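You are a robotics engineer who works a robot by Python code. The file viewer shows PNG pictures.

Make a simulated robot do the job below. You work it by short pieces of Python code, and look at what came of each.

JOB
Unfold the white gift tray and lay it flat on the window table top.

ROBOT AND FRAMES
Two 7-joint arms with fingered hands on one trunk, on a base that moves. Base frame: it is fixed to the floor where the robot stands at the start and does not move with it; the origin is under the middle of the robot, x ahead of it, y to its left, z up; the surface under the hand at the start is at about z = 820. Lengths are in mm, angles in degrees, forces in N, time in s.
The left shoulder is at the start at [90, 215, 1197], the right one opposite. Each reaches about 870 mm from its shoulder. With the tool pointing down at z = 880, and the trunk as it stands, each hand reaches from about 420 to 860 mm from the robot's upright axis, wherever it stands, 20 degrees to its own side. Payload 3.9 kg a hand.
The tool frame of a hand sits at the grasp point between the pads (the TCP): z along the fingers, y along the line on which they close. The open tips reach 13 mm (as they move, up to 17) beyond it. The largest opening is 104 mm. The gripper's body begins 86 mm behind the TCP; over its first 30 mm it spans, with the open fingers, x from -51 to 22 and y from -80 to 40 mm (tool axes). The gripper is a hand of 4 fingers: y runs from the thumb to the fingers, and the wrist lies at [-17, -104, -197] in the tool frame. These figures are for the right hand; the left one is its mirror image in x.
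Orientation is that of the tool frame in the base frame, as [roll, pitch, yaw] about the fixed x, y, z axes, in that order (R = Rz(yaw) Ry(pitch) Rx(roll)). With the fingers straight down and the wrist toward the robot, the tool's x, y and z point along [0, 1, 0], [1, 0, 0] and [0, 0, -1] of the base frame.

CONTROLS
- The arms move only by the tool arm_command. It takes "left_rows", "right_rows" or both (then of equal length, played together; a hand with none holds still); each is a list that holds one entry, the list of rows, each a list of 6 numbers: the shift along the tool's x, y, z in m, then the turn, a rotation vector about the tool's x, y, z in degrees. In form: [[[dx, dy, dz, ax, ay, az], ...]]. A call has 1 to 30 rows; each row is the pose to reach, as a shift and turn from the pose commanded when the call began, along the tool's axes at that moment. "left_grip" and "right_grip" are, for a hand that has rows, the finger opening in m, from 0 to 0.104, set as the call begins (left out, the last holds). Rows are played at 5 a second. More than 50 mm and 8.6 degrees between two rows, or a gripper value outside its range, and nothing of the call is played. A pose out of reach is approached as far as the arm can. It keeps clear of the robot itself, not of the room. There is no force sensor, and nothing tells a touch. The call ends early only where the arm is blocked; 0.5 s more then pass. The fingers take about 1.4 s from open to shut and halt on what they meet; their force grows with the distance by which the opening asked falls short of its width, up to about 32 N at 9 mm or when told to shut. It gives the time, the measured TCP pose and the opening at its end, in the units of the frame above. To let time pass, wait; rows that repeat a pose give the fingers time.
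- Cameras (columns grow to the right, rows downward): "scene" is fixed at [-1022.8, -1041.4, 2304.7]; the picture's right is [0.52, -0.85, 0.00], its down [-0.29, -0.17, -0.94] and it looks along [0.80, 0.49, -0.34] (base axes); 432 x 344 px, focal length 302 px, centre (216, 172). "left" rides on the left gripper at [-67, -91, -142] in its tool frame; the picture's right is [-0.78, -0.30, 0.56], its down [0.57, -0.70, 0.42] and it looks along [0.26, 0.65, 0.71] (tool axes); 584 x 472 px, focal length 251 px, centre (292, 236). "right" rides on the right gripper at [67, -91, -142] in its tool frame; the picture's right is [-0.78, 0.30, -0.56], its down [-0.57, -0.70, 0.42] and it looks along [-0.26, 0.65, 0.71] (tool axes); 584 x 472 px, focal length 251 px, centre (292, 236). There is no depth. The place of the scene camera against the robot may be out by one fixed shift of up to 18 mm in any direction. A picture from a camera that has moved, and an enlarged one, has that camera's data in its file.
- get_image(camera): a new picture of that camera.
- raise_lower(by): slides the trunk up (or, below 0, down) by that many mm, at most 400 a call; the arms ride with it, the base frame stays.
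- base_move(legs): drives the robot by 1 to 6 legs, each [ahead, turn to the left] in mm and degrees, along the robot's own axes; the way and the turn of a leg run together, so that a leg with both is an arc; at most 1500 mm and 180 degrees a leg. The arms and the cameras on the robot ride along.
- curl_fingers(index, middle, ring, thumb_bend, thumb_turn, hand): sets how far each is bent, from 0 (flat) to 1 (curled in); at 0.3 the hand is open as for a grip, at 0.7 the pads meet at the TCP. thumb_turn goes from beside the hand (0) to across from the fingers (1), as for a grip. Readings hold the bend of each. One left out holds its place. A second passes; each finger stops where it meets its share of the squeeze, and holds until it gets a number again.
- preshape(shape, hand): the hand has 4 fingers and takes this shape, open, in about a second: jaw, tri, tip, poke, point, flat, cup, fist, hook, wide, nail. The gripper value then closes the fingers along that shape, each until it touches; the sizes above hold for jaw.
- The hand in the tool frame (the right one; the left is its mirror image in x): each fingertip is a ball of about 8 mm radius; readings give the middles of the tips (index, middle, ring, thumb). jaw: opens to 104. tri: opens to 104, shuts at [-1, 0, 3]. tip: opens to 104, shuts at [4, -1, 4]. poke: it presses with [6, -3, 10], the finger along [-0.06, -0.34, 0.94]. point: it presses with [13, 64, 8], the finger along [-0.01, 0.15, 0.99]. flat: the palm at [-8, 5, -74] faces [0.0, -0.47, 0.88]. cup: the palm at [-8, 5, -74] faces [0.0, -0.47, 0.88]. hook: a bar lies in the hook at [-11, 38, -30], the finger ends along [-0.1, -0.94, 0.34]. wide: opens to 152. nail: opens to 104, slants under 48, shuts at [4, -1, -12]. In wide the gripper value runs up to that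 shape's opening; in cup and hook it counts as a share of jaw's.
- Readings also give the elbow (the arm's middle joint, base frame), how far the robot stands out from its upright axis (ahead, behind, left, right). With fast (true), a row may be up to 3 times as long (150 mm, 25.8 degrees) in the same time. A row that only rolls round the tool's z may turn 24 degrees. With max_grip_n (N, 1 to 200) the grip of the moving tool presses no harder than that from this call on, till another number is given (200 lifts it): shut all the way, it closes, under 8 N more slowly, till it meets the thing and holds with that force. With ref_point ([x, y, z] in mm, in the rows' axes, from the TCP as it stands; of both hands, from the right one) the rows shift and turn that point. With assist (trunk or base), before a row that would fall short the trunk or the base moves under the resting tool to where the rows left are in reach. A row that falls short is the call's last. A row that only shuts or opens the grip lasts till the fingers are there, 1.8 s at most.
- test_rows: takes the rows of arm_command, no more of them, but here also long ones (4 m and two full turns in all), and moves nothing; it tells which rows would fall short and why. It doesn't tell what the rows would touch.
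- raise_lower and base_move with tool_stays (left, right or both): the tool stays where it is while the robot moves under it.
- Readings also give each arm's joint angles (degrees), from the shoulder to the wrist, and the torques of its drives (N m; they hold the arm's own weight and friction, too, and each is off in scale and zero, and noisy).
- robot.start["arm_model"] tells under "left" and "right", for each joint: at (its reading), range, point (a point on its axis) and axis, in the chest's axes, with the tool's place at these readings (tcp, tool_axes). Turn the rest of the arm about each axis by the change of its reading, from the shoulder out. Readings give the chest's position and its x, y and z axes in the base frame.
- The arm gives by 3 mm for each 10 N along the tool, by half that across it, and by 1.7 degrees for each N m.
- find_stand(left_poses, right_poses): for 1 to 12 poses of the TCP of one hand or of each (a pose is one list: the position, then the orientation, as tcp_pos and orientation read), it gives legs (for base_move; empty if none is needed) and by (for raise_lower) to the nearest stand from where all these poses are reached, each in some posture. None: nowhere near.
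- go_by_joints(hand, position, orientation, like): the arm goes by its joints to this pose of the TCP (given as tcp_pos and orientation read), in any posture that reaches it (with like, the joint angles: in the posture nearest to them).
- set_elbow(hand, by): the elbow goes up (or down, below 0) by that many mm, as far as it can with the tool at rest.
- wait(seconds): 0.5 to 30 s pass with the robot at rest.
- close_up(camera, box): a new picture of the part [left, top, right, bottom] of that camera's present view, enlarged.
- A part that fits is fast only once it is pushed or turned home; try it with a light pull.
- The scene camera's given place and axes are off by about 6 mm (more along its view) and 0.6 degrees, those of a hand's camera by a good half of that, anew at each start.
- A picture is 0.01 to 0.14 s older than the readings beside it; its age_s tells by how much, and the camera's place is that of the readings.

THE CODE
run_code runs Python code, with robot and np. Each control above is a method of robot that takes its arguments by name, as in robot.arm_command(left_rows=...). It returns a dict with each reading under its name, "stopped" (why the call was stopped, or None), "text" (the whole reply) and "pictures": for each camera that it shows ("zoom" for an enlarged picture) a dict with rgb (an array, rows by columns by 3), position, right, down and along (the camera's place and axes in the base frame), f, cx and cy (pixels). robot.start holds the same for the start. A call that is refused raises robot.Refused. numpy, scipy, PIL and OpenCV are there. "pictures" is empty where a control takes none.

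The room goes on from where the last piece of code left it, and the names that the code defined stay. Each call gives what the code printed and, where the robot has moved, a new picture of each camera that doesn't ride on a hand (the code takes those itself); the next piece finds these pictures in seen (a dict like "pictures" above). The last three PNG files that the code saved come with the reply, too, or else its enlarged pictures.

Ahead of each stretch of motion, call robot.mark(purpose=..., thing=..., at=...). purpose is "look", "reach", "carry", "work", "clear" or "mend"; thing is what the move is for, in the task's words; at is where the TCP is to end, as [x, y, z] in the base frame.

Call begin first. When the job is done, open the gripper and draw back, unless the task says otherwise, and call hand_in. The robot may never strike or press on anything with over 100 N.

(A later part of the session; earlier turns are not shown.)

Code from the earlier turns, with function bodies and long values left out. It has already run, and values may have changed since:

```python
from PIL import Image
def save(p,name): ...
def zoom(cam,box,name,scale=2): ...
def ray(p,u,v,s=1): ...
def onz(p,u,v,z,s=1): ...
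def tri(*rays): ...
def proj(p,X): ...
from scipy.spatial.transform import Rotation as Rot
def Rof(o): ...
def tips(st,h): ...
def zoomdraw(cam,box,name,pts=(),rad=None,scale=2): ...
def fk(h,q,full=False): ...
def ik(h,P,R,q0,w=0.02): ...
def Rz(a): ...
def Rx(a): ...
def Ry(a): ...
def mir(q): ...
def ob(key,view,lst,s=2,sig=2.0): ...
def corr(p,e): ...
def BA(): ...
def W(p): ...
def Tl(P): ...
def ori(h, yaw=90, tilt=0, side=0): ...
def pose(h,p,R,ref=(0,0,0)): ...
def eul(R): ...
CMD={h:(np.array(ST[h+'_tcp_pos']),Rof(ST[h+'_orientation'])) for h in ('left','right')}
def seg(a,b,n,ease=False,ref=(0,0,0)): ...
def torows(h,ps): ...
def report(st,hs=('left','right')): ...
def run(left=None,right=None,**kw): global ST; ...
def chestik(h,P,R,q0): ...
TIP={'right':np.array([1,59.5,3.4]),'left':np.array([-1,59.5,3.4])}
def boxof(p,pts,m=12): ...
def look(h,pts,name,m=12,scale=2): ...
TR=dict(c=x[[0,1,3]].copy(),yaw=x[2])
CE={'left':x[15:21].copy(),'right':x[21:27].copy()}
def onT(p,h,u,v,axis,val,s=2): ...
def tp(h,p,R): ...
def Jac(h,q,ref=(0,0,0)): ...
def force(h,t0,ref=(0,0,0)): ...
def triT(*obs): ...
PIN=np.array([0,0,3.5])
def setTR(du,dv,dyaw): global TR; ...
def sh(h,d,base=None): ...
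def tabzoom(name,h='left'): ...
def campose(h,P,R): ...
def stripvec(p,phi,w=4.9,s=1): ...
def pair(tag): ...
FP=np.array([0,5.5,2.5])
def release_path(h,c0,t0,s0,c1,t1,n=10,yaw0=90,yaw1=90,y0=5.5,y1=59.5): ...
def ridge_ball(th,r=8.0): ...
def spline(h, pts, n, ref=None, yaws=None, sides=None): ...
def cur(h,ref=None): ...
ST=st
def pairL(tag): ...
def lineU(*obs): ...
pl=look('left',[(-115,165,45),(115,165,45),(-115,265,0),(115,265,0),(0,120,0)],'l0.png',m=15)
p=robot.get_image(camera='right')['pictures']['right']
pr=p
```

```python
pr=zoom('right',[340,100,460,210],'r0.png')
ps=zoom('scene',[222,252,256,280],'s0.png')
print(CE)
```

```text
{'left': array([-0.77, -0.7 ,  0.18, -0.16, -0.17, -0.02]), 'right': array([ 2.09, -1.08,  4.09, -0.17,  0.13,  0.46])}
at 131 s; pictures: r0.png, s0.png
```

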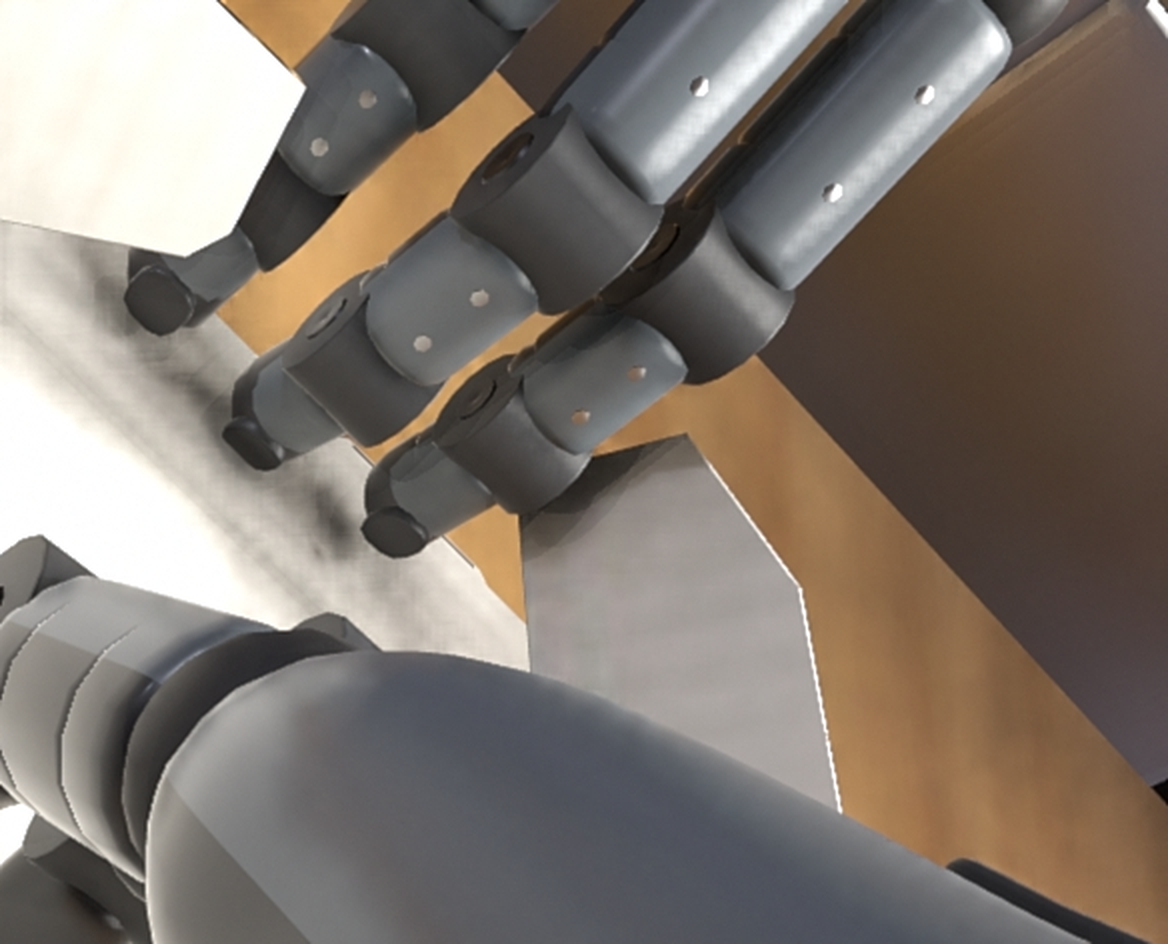

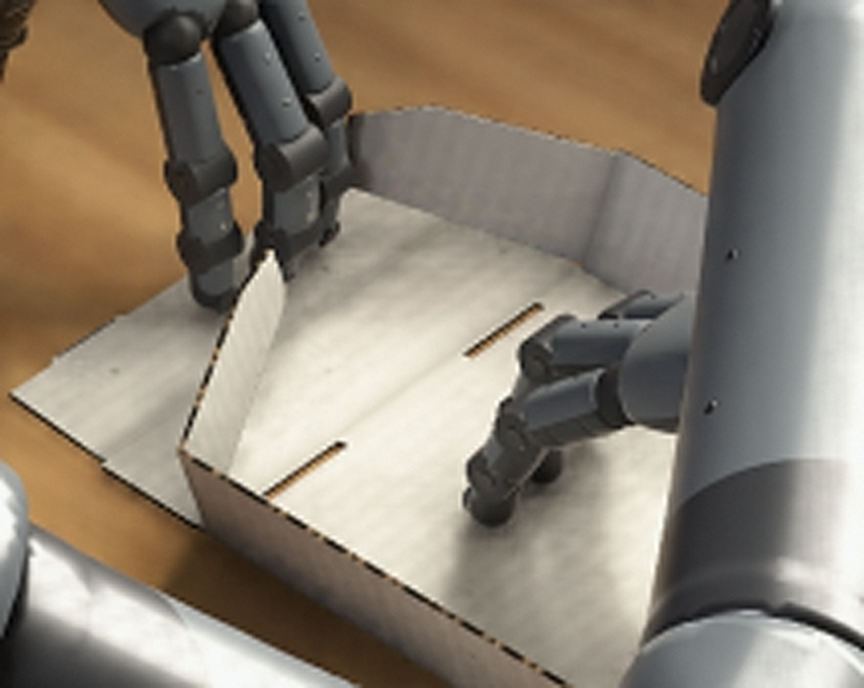

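```python
for nm,(a,b) in dict(tiptop=(687,435),topcorner=(802,590),lowtip=(520,515),nearTip=(305,88)).items():
    print(nm,[onT(pr,'right',a,b,2,z).round(1).tolist() for z in (20,30,40,45,50,55)])
for t in Tl(tips(ST,'left')): print(t.round(1),(proj(corr(pr,CE['right']),W(t))*2).round())
```

```text
tiptop [[88.4, 314.4, 20.0], [74.9, 285.5, 30.0], [61.3, 256.7, 40.0], [54.5, 242.2, 45.0], [47.7, 227.8, 50.0], [40.9, 213.4, 55.0]]
topcorner [[120.4, 305.6, 20.0], [104.3, 277.4, 30.0], [88.1, 249.3, 40.0], [80.1, 235.2, 45.0], [72.0, 221.1, 50.0], [63.9, 207.0, 55.0]]
lowtip [[52.7, 247.2, 20.0], [41.9, 223.7, 30.0], [31.2, 200.2, 40.0], [25.9, 188.5, 45.0], [20.5, 176.7, 50.0], [15.2, 165.0, 55.0]]
nearTip [[-3.1, 295.5, 20.0], [-9.3, 268.2, 30.0], [-15.6, 240.8, 40.0], [-18.7, 227.2, 45.0], [-21.8, 213.5, 50.0], [-25.0, 199.8, 55.0]]
[ -6.9 243.9  13.1] [196. 269.]
[ 16.4 240.2  10.4] [291. 410.]
[ 40.5 243.   15. ] [433. 495.]
[  5.2 362.9  28.3] [432. -89.]
at 131 s; pictures: none, as the robot has not moved
```

```python
robot.mark(purpose='work',thing='far left ear of the white gift tray',at=tp('left',(78,233,22),ori('left',90,8))[0].round().tolist())
ps_=spline('left',[[2,245,8,8],[0,236,16,8],[5,227,21,8],[26,224,24,8],[55,229,23,8],[78,233,22,8]],11)
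run(left=ps_)
pl=look('left',[(-115,165,45),(135,165,45),(-115,265,0),(135,265,0),(0,120,0)],'l0.png',m=15)
pr=zoom('right',[270,60,500,240],'r0.png')
ps=zoom('scene',[215,245,275,295],'s0.png')
```

```text
t 134.2 stopped None
["left joints allow a turn about the tool's z of: [10.0, -180.0]"]
left tcp [ 79.5 291.3  33.8] dev [ 0.5 -0.2  0.1] rot [-0.2  0.  -0.5] w 97.5 bend [0.32, 0.3, 0.3, 0.37, 0.98] q [ 59.  27. -39.  58.  80. -81. -60.]
   tips [[67.2, 232.4, 24.3], [89.8, 232.3, 22.0], [114.6, 231.0, 25.8], [80.6, 351.2, 40.9]]
right tcp [-9.  31.5  2. ] dev [ 2.   7.5 13. ] rot [ 3.7 -1.2 -0.7] w 150.7 bend [0.14, 0.16, 0.13, 0.0, 0.96] q [ 38.  41. -34.  88.  81. -78. -57.]
   tips [[-22.5, 114.7, 11.2], [2.1, 115.9, 10.6], [29.0, 114.8, 15.4], [-10.6, -49.6, 20.7]]
at 136 s; pictures: scene, l0.png, r0.png, s0.png
```

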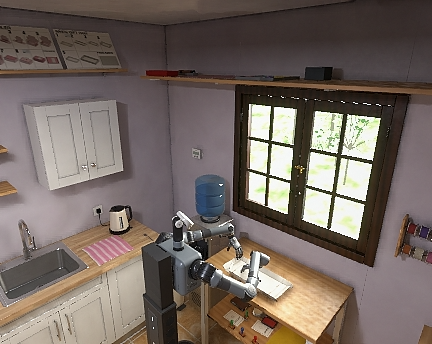

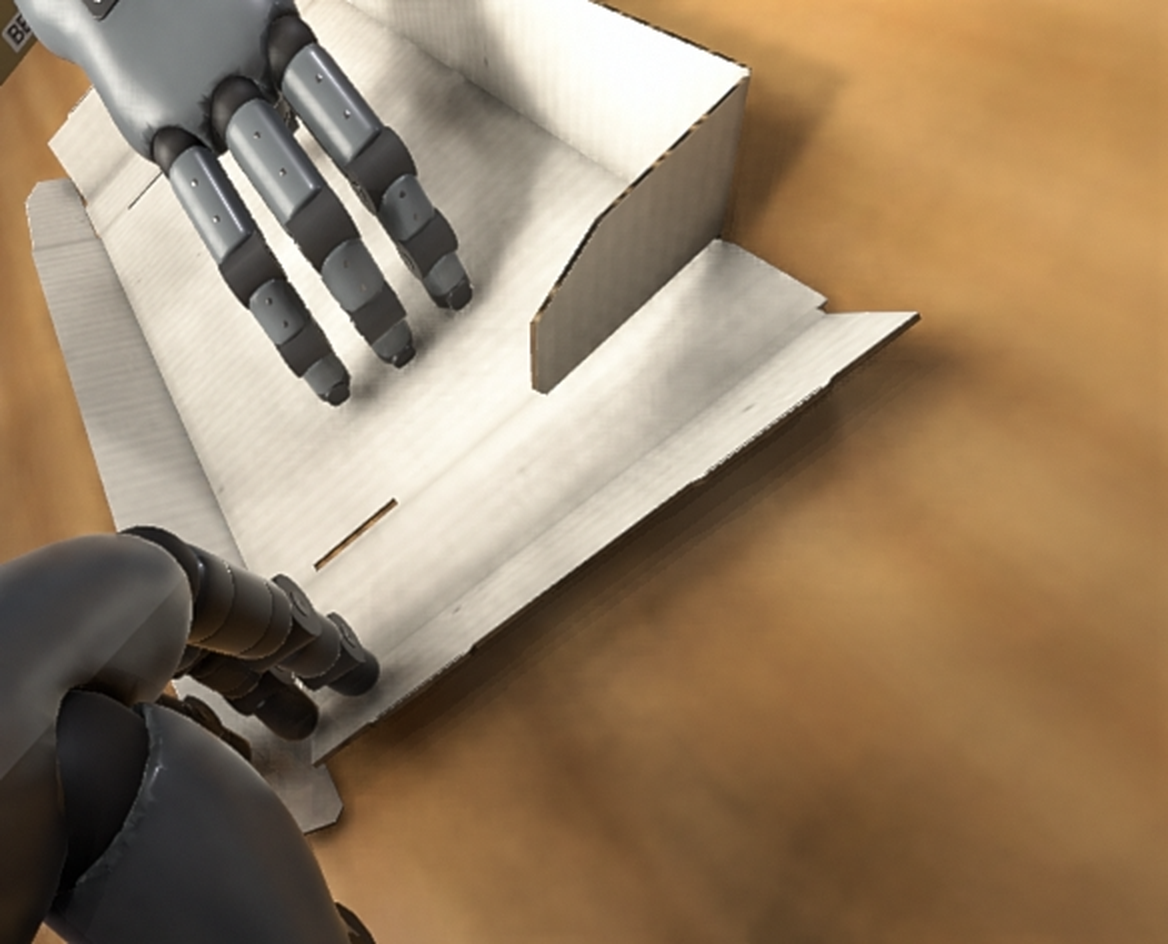

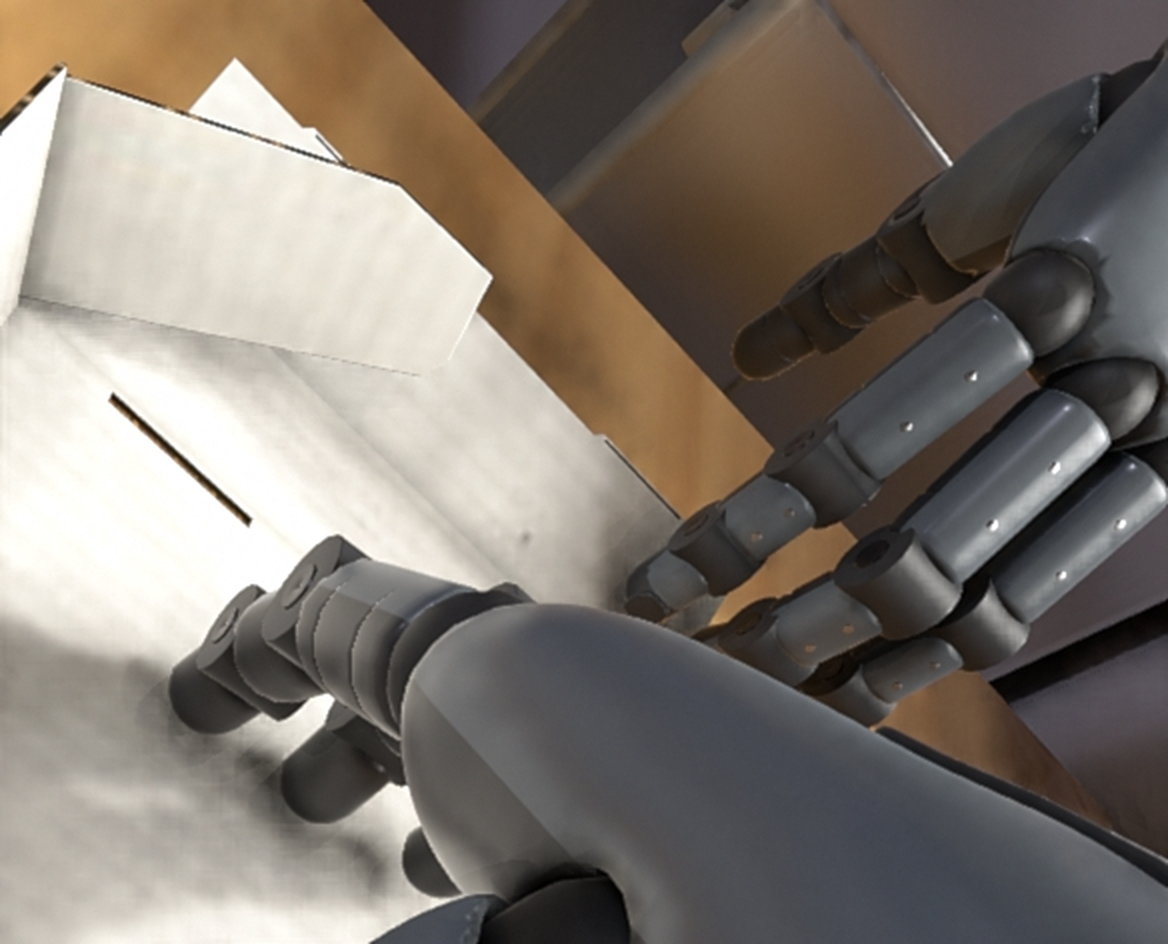

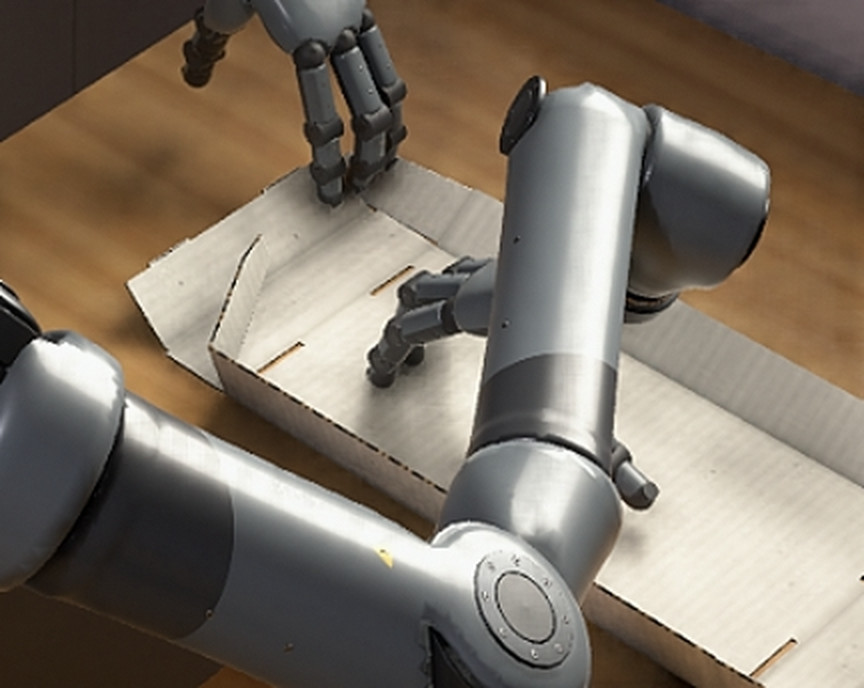

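```python
ps=zoom('scene',[232,254,256,274],'s0.png')
plf=robot.get_image(camera='left')['pictures']['left']
pl=look('left',[(80,160,0),(145,160,30),(80,270,0),(150,270,30)],'l0.png',m=10)
pl2=look('left',[(80,-160,0),(145,-160,30),(80,-270,0),(150,-270,30),(0,-270,0)],'l1.png',m=10)
```

```text
at 140 s; pictures: s0.png, l0.png, l1.png
```

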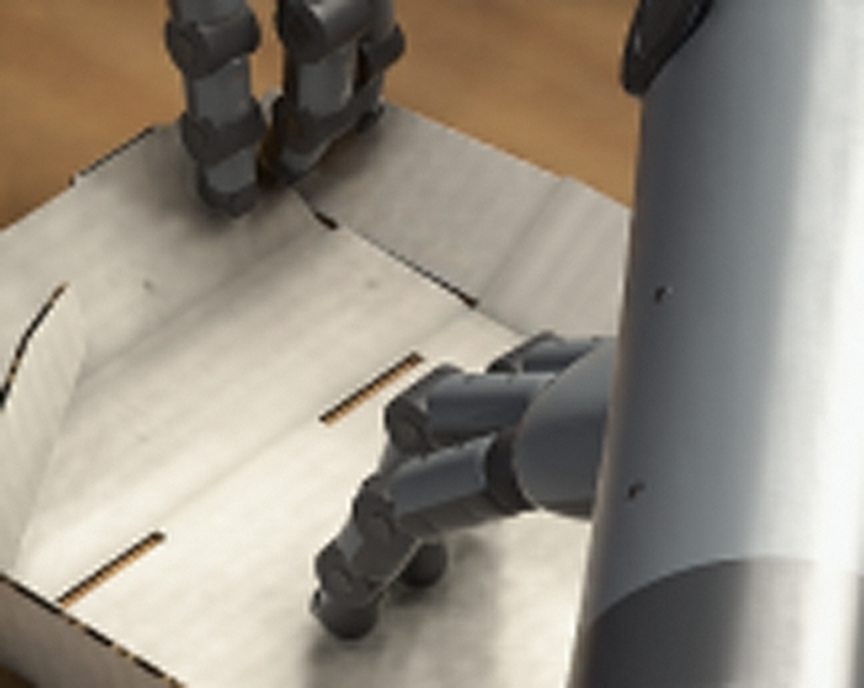

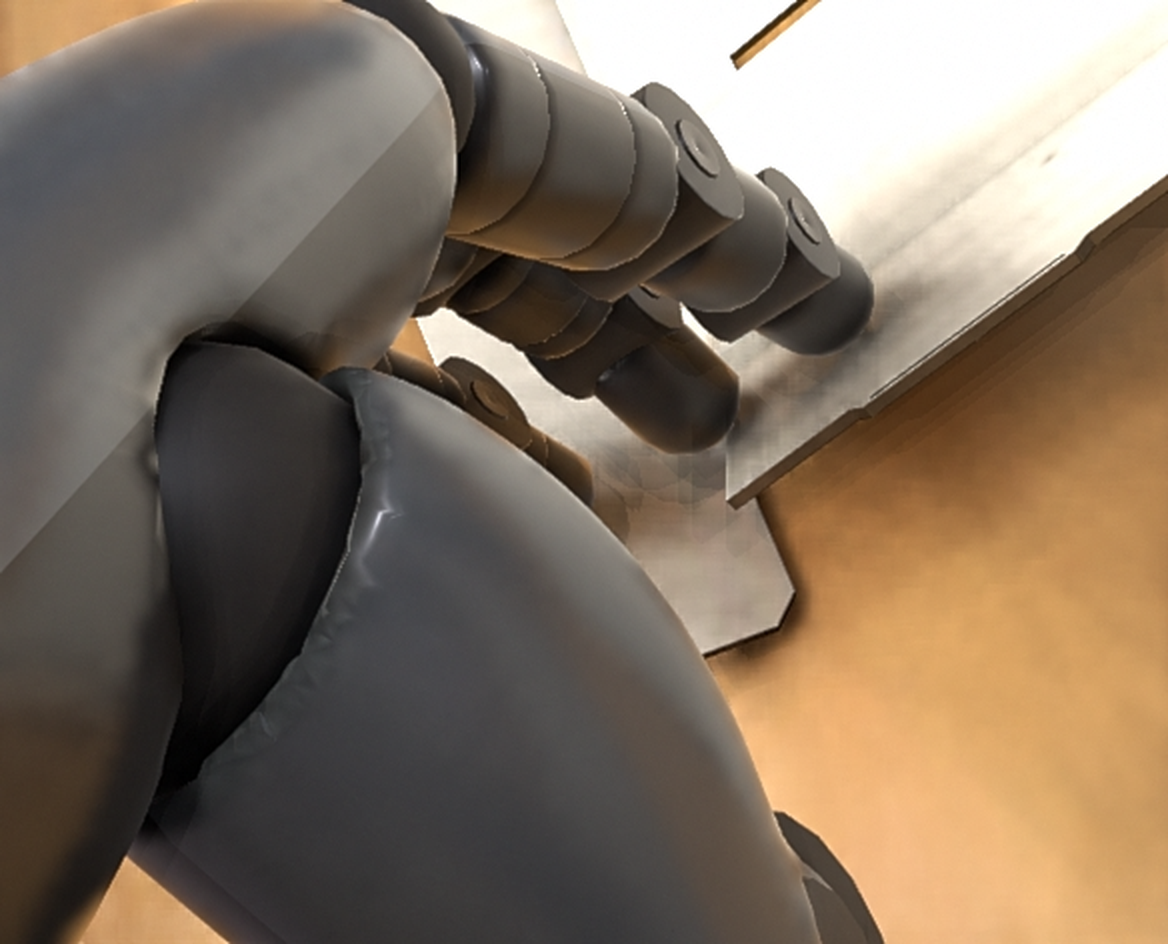

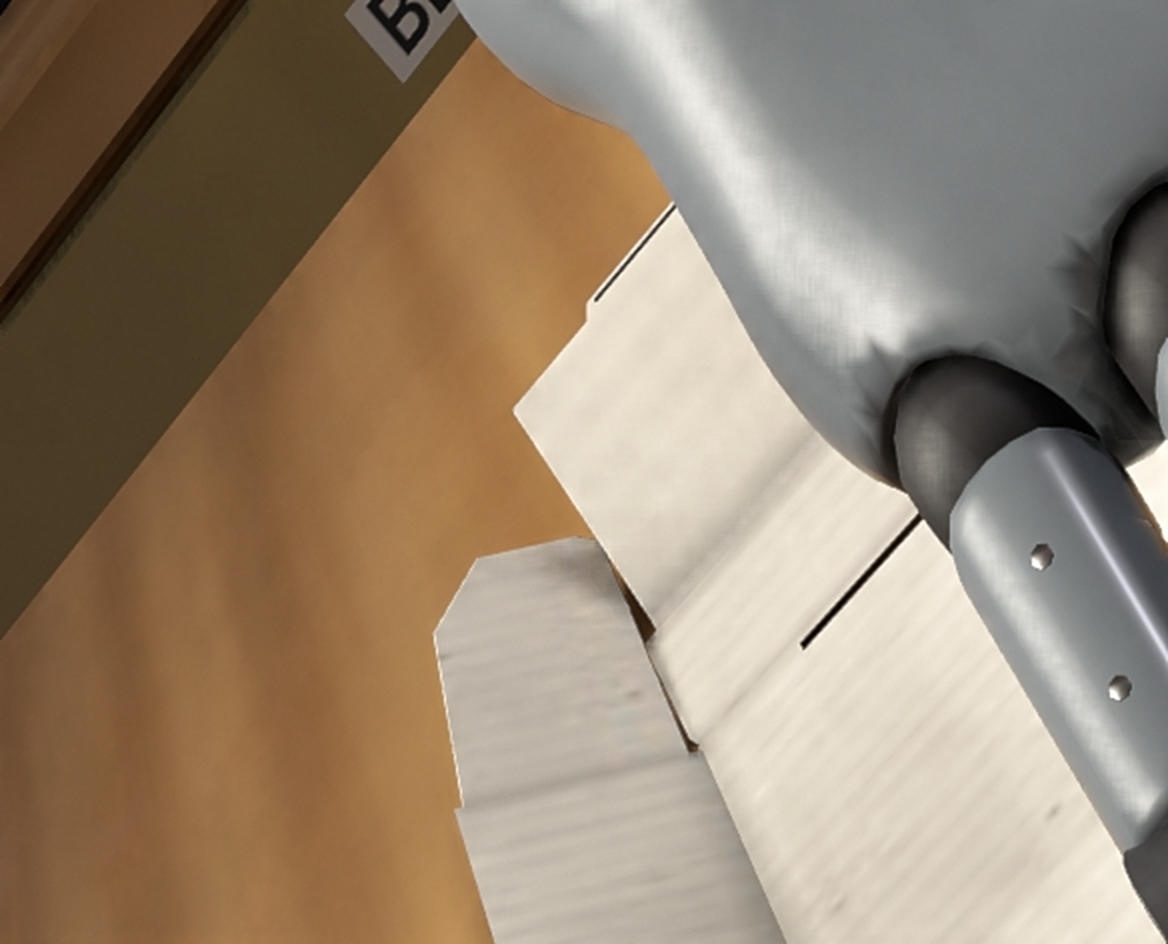

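```python
ps_=spline('left',[[78,233,22,8],[85,222,17,8],[91,205,11,8],[93,195,6,8]],6,sides=[0,-2,-5,-6])
robot.mark(purpose='work',thing='far side wall of the white gift tray',at=ps_[-1][0].round().tolist())
run(left=ps_)
pl=look('left',[(-115,165,45),(135,165,45),(-115,265,0),(135,265,0),(135,-260,0)],'l0.png',m=15)
ps=zoom('scene',[215,245,300,305],'s0.png')
```

```text
t 141.4 stopped None
['left hand out of reach, approached as far as the arm can: row 6 (row 6: the arm is stretched; short by 8.0 mm and 1.0 degrees)', "left joints allow a turn about the tool's z of: [0.0, 0.0]"]
left tcp [ 93.1 261.8  24.7] dev [-1.2  8.4  7.1] rot [-0.7 -1.3 -0.2] w 96.0 bend [0.32, 0.33, 0.3, 0.37, 0.98] q [ 76.  12. -47.  20.  90. -79. -73.]
   tips [[81.3, 202.7, 16.7], [103.8, 207.0, 12.9], [128.6, 202.2, 14.3], [93.6, 321.8, 31.2]]
right tcp [-9.7 31.5  3.1] dev [ 1.3  7.5 14.1] rot [ 3.6 -1.2 -0.7] w 150.5 bend [0.14, 0.16, 0.13, 0.0, 0.96] q [ 38.  40. -34.  87.  81. -78. -58.]
   tips [[-23.2, 114.8, 12.2], [1.4, 115.9, 11.6], [28.2, 114.9, 16.3], [-11.3, -49.5, 21.9]]
at 142 s; pictures: scene, l0.png, s0.png
```

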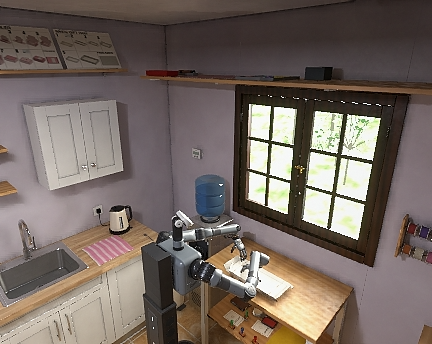

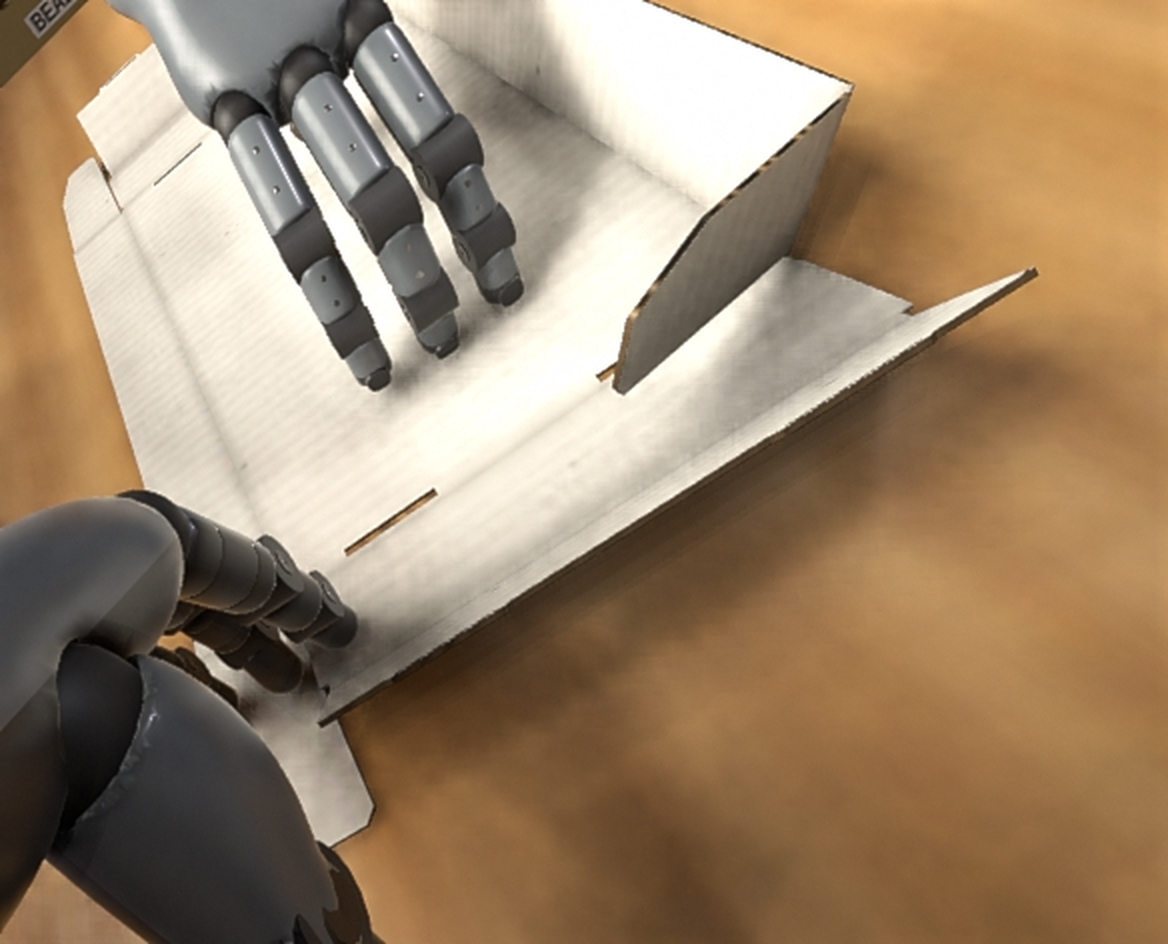

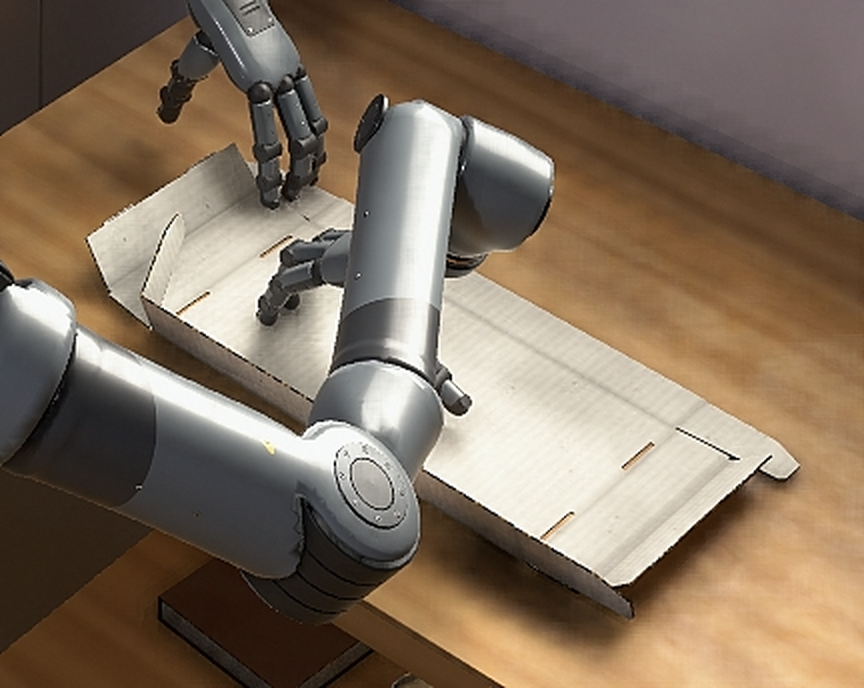

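```python
for nm,(a,b) in dict(flapNear=(1036,271),flapFar=(322,723),ridgeNear=(911,308),baseNear=(792,257),rootTop=(852,89),earTipLow=(622,392),earTipTop=(628,315)).items():
    print(nm,[onT(pl,'left',a,b,2,z).round(1).tolist() for z in (1.6,10,20,30,40,50)])
pr=zoom('right',[230,40,500,260],'r0.png')
ps=zoom('scene',[255,272,300,305],'s0.png')
print(ST['text'])
```

```text
flapNear [[-112.8, 223.0, 1.6], [-105.7, 228.0, 10.0], [-97.2, 234.0, 20.0], [-88.7, 240.0, 30.0], [-80.2, 246.1, 40.0], [-71.7, 252.1, 50.0]]
flapFar [[101.8, 222.5, 1.6], [98.9, 227.6, 10.0], [95.4, 233.6, 20.0], [92.0, 239.6, 30.0], [88.5, 245.7, 40.0], [85.0, 251.7, 50.0]]
ridgeNear [[-90.6, 212.1, 1.6], [-84.5, 217.7, 10.0], [-77.2, 224.3, 20.0], [-70.0, 230.9, 30.0], [-62.7, 237.6, 40.0], [-55.4, 244.2, 50.0]]
baseNear [[-85.6, 174.8, 1.6], [-79.8, 182.1, 10.0], [-72.8, 190.8, 20.0], [-65.8, 199.5, 30.0], [-58.8, 208.2, 40.0], [-51.8, 216.9, 50.0]]
rootTop [[-136.1, 132.5, 1.6], [-127.9, 141.8, 10.0], [-118.1, 152.8, 20.0], [-108.2, 163.9, 30.0], [-98.4, 175.0, 40.0], [-88.6, 186.0, 50.0]]
earTipLow [[-27.2, 180.7, 1.6], [-24.1, 187.7, 10.0], [-20.4, 196.1, 20.0], [-16.6, 204.5, 30.0], [-12.9, 212.8, 40.0], [-9.2, 221.2, 50.0]]
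earTipTop [[-44.9, 155.9, 1.6], [-41.0, 164.1, 10.0], [-36.2, 173.9, 20.0], [-31.5, 183.6, 30.0], [-26.8, 193.4, 40.0], [-22.1, 203.1, 50.0]]
time_s: 141.4
left_tcp_pos: [856.5, -127.3, 843.4]
left_orientation: [-172.7, 4.7, -13.4]
left_width: 96.0
left_shape: wide
left_bend: [0.32, 0.33, 0.3, 0.37, 0.98]
left_fingertips: [[-11.8, 59.7, 1.4], [11.0, 55.9, 3.8], [35.6, 60.5, -0.2], [0.6, -60.3, 1.1]]
left_joint angles: [75.6, 12.4, -46.8, 19.8, 90.0, -79.2, -72.8]
left_joint torques: [16.31, 0.08, 1.86, 3.34, 0.01, 0.69, -0.37]
left_elbow: [588.6, 59.8, 1125.9]
left hand out of reach, approached as far as the arm can: row 6 (row 6: the arm is stretched; short by 8.0 mm and 1.0 degrees)
right_tcp_pos: [701.0, -325.9, 821.8]
right_orientation: [-176.6, 2.2, 165.3]
right_width: 150.5
right_shape: wide
right_bend: [0.14, 0.16, 0.13, 0.0, 0.96]
right_fingertips: [[14.2, 82.4, -14.6], [-10.4, 83.9, -13.1], [-37.4, 83.0, -16.8], [-0.1, -82.0, -14.0]]
right_joint angles: [38.1, 40.4, -34.0, 87.4, 81.0, -78.0, -57.6]
right_joint torques: [3.15, 4.47, -1.29, 0.79, -1.92, -2.66, -0.11]
right_elbow: [337.1, -459.0, 1021.0]
left joints allow a turn about the tool's z of: [0.0, 0.0]
trunk travel left (down, up): [-625.0, 315.0]
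robot x, y, heading: [175.3, -21.9, -15.5]
stands out: [755.0, 244.0, 288.0, 455.0]
chest position: [175.3, -21.2, 1173.5]
chest axes: [[0.9631, -0.2692, 0.0035], [0.2692, 0.9631, -0.0013], [-0.003, 0.0022, 1.0]]
at 145 s; pictures: r0.png, s0.png
```

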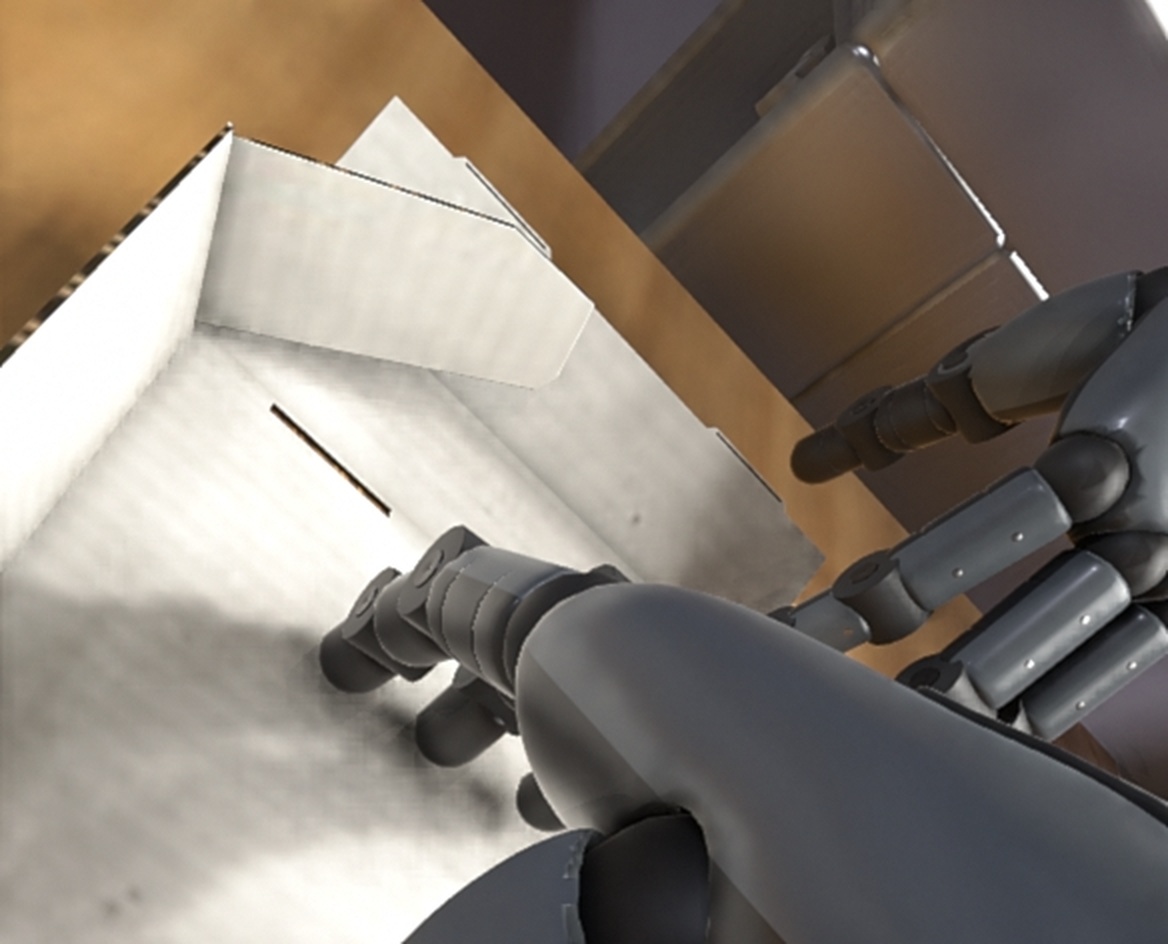

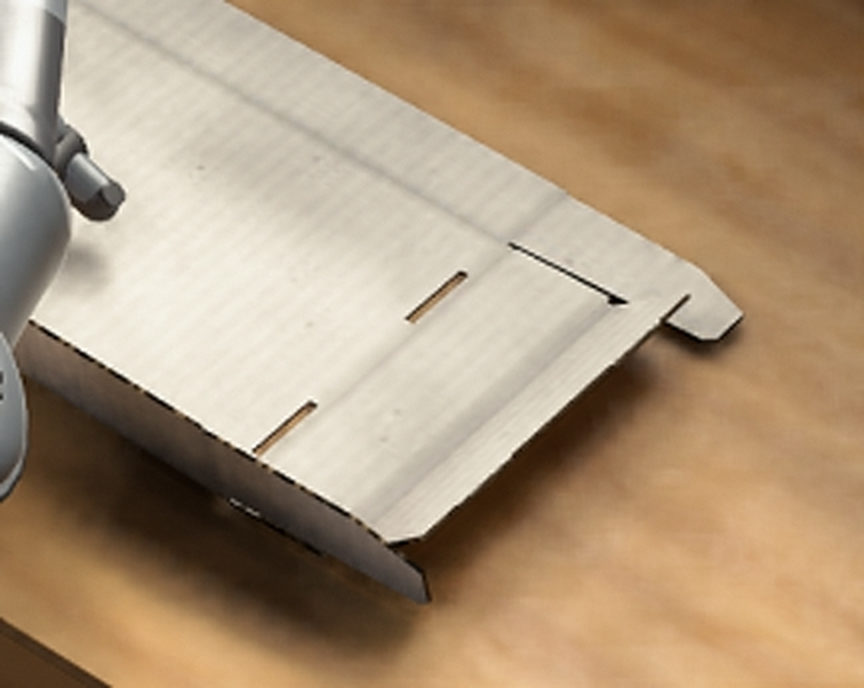

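```python
print(robot.test_rows(left_rows=[[[0,0,0,0,0,0]]])['text'])
for yw in (84,80,75):
    p=[tp('left',(93,197,6),ori('left',yw,8,-6))]
    print(yw,robot.test_rows(left_rows=torows('left',p))['text'])
print({k:v['range'] for k,v in enumerate(robot.start['arm_model']['left']['joints'])} if 'joints' in robot.start['arm_model']['left'] else robot.start['arm_model']['left'])
```

```text
every row is in reach
left fingertips at the last pose, as now bent (base frame): [[828.0, -182.0, 830.0], [850.0, -188.0, 826.0], [874.0, -194.0, 828.0], [868.0, -70.0, 847.0]]
84 every row is in reach
left fingertips at the last pose, as now bent (base frame): [[828.0, -181.0, 830.0], [851.0, -185.0, 826.0], [875.0, -188.0, 828.0], [857.0, -66.0, 847.0]]
80 every row is in reach
left fingertips at the last pose, as now bent (base frame): [[828.0, -182.0, 830.0], [851.0, -184.0, 826.0], [875.0, -186.0, 828.0], [848.0, -65.0, 847.0]]
75 every row is in reach
left fingertips at the last pose, as now bent (base frame): [[828.0, -183.0, 830.0], [851.0, -183.0, 826.0], [875.0, -183.0, 828.0], [838.0, -65.0, 847.0]]
{'at': [105.4, 39.12, -72.02, 78.5, -104.2, 83.25, -117.26], 'range': [[-66.0, 170.0], [-23.0, 147.0], [-147.0, 147.0], [2.0, 144.0], [-164.0, 164.0], [-115.0, 115.0], [-172.0, 172.0]], 'point': [[69.8, 153.7, 0.1], [89.6, 215.5, 24.9], [167.2, 240.2, 54.9], [356.0, 269.1, 128.3], [427.8, 186.8, 157.4], [484.6, -46.0, 166.3], [517.7, -46.0, 122.4]], 'axis': [[0.0001, -0.9554, -0.2954], [-0.2657, -0.2848, 0.921], [-0.8943, -0.2841, -0.3458], [0.3639, -0.0117, -0.9314], [-0.4336, 0.8828, -0.1805], [0.71, 0.4581, 0.5349], [-0.602, 0.0006, 0.7985]], 'slides': [False, False, False, False, False, False, False], 'tcp': [589.1, -62.9, -30.2], 'tool_axes': [[0.0003, 1.0, -0.0005], [1.0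, -0.0003, 0.0002], [0.0002, -0.0005, -1.0]]}
at 148 s; pictures: scene
```

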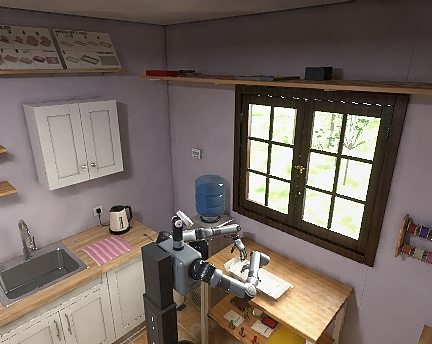

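```python
import re,ast
from scipy.optimize import least_squares
def resync(h,n=14):
    rng=np.random.default_rng(0); ft=np.array(ST[h+'_fingertips']); obs=[]
    P0,R0=CMD[h]
    for i in range(n):
        d=Rz(TR['yaw'])@np.array([rng.uniform(-200,-30),rng.uniform(-60,60),rng.uniform(0,120)])
        dl=R0.T@d
        t=robot.test_rows(**{h+'_rows':[[list(map(float,np.r_[dl/1000,0,0,0]))]]})['text']
        if 'every row is in reach' not in t: continue
        obs.append((dl,np.array(ast.literal_eval(re.search(r'\(base frame\): (\[\[.*\]\])',t).group(1)))))
    def f(x):
        R=Rot.from_rotvec(x[3:],degrees=True).as_matrix()@R0
        return np.concatenate([((P0+x[:3]+(ft+dl)@R.T)-o).ravel() for dl,o in obs])
    r=least_squares(f,np.zeros(6)); print(len(obs),r.x.round(2),np.std(r.fun).round(2))
    return (P0+r.x[:3],Rot.from_rotvec(r.x[3:],degrees=True).as_matrix()@R0)
c=resync('left'); CMD['left']=c; print(cur('left')); report(ST,('left',))
```

```text
14 [-2.1   6.94  3.12  0.12 -0.81 -0.14] 1.22
[ 89.29 201.29   8.79]
left tcp [ 93.1 261.8  24.7] dev [2.5 2.1 4. ] rot [-1.  -0.5 -0. ] w 96.0 bend [0.32, 0.33, 0.3, 0.37, 0.98] q [ 76.  12. -47.  20.  90. -79. -73.]
   tips [[81.3, 202.7, 16.7], [103.8, 207.0, 12.9], [128.6, 202.2, 14.3], [93.6, 321.8, 31.2]]
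at 151 s; pictures: scene
```

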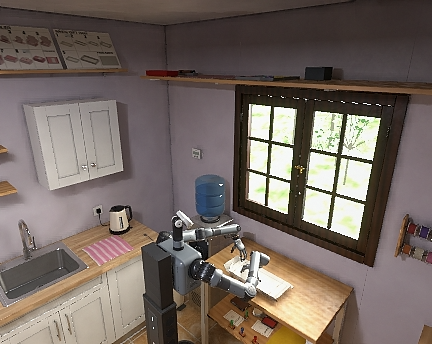

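```python
tgt=tp('left',(92,199,3),ori('left',80,8,-8))
robot.mark(purpose='work',thing='far side wall of the white gift tray',at=tgt[0].round().tolist())
ps_=seg(CMD['left'],tgt,3,ref=TIP['left'])
print(robot.test_rows(left_rows=torows('left',ps_))['text'][:60])
run(left=ps_)
pl=look('left',[(-115,165,45),(135,165,45),(-115,265,0),(135,265,0),(135,-260,0)],'l0.png',m=15)
ps=zoom('scene',[215,245,300,305],'s0.png')
```

```text
every row is in reach
left fingertips at the last pose, as n
t 152.8 stopped None
["left joints allow a turn about the tool's z of: [0.0, -140.0]"]
left tcp [ 86.3 254.2  24.2] dev [ 3.  -2.6  9.7] rot [-1.6 -0.8 -0.5] w 94.4 bend [0.3, 0.31, 0.3, 0.37, 0.98] q [ 67.  22. -49.  43.  90. -75. -53.]
   tips [[84.0, 194.7, 16.4], [106.6, 197.6, 13.7], [131.0, 201.3, 13.2], [76.7, 313.5, 29.6]]
right tcp [-10.2  31.4   3. ] dev [ 0.8  7.4 14. ] rot [ 3.5 -1.2 -1.1] w 150.7 bend [0.14, 0.16, 0.13, 0.0, 0.96] q [ 38.  40. -34.  88.  81. -78. -57.]
   tips [[-23.1, 114.8, 12.0], [1.5, 115.7, 11.3], [28.4, 114.5, 16.1], [-12.4, -49.6, 21.9]]
at 154 s; pictures: scene, l0.png, s0.png
```

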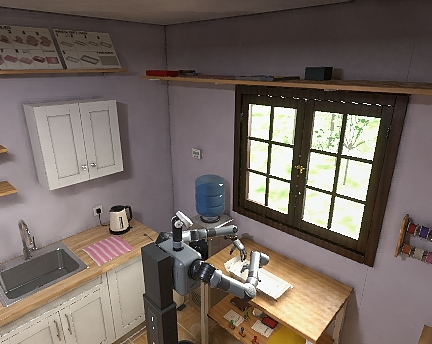

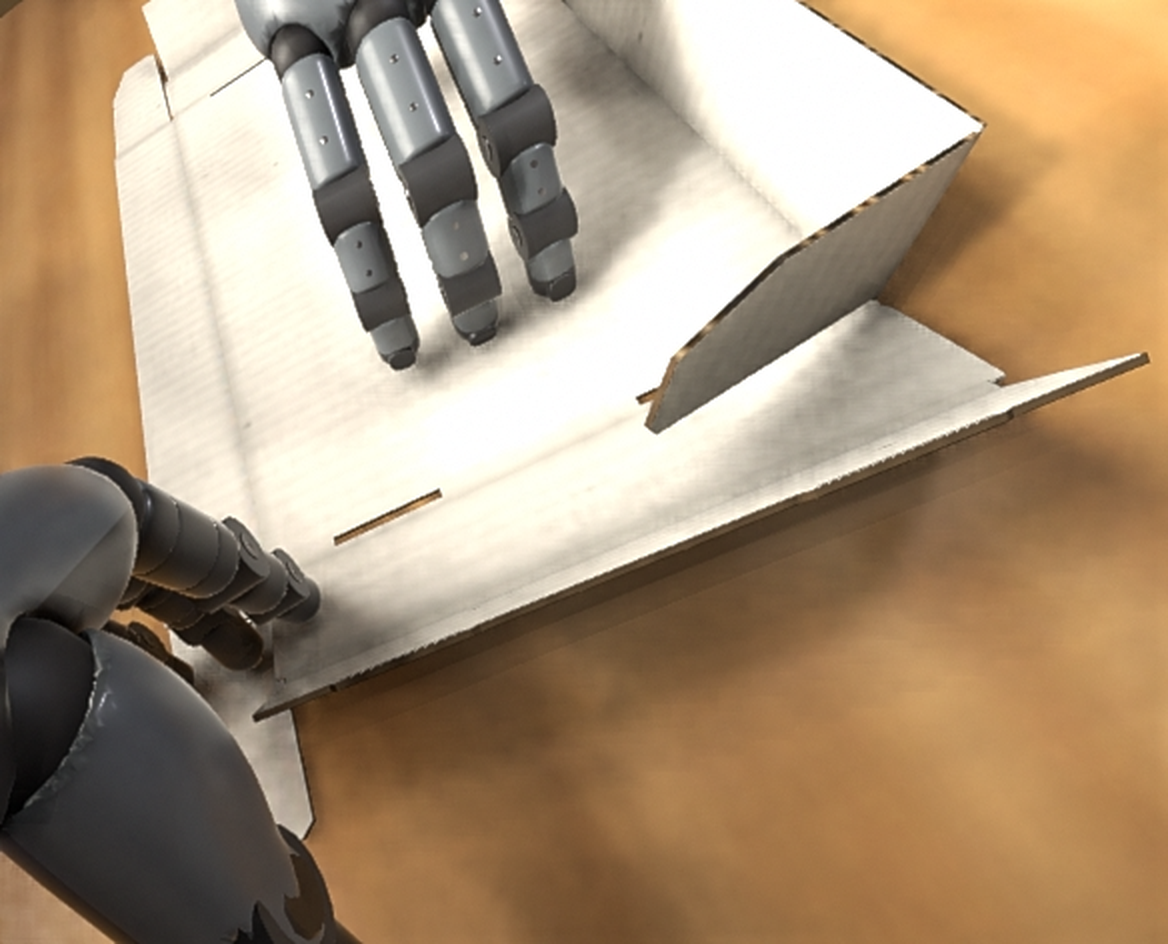

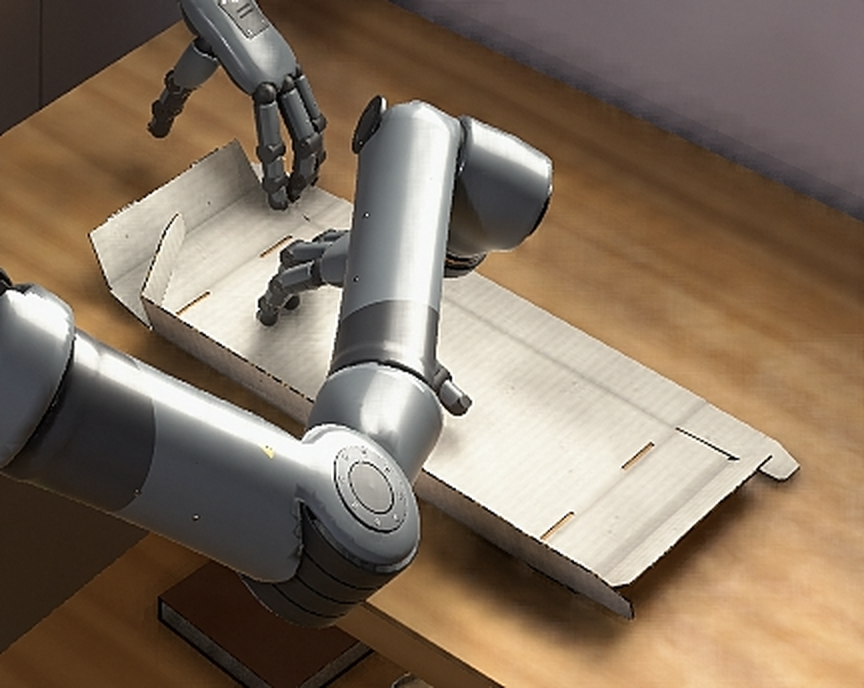

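```python
for nm,(a,b) in dict(flapNear=(1146,356),flapFar=(256,716),ridgeNear=(1003,378),baseNear=(878,302)).items():
    print(nm,[onT(pl,'left',a,b,2,z).round(1).tolist() for z in (1.6,6,10,20,30,40,50)])
print('right flap')
for nm,(a,b) in dict(flapFar=(514,410),ridgeFar=(648,642),baseFar=(697,748)).items():
    print(nm,[onT(pl2,'left',a,b,2,z).round(1).tolist() for z in (1.6,6,10,20,25,30,35,40)])
pl3=look('left',[(80,-160,0),(145,-160,30),(80,-270,0),(150,-270,30),(0,-270,0)],'l1.png',m=10)
pl=look('left',[(-115,165,45),(135,165,45),(-115,265,0),(135,265,0),(135,-260,0)],'l0.png',m=15)
```

```text
flapNear [[-115.6, 219.6, 1.6], [-112.1, 222.1, 6.0], [-109.0, 224.3, 10.0], [-101.1, 229.8, 20.0], [-93.2, 235.4, 30.0], [-85.4, 240.9, 40.0], [-77.5, 246.5, 50.0]]
flapFar [[106.6, 218.8, 1.6], [104.6, 221.3, 6.0], [102.8, 223.5, 10.0], [98.3, 229.1, 20.0], [93.8, 234.7, 30.0], [89.2, 240.3, 40.0], [84.7, 245.8, 50.0]]
ridgeNear [[-93.7, 210.8, 1.6], [-90.8, 213.5, 6.0], [-88.1, 215.9, 10.0], [-81.5, 221.9, 20.0], [-74.9, 227.9, 30.0], [-68.2, 234.0, 40.0], [-61.6, 240.0, 50.0]]
baseNear [[-87.1, 175.1, 1.6], [-84.4, 178.6, 6.0], [-81.9, 181.8, 10.0], [-75.6, 189.8, 20.0], [-69.3, 197.9, 30.0], [-63.0, 205.9, 40.0], [-56.8, 213.9, 50.0]]
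right flap
flapFar [[101.1, -337.3, 1.6], [99.0, -320.6, 6.0], [97.1, -305.4, 10.0], [92.4, -267.3, 20.0], [90.1, -248.2, 25.0], [87.7, -229.2, 30.0], [85.3, -210.2, 35.0], [83.0, -191.1, 40.0]]
ridgeFar [[94.5, -203.0, 1.6], [92.6, -189.5, 6.0], [90.9, -177.2, 10.0], [86.5, -146.5, 20.0], [84.3, -131.1, 25.0], [82.1, -115.7, 30.0], [80.0, -100.3, 35.0], [77.8, -85.0, 40.0]]
baseFar [[94.1, -156.8, 1.6], [92.2, -144.4, 6.0], [90.4, -133.1, 10.0], [86.1, -104.9, 20.0], [83.9, -90.8, 25.0], [81.8, -76.7, 30.0], [79.6, -62.6, 35.0], [77.4, -48.5, 40.0]]
at 157 s; pictures: l1.png, l0.png
```

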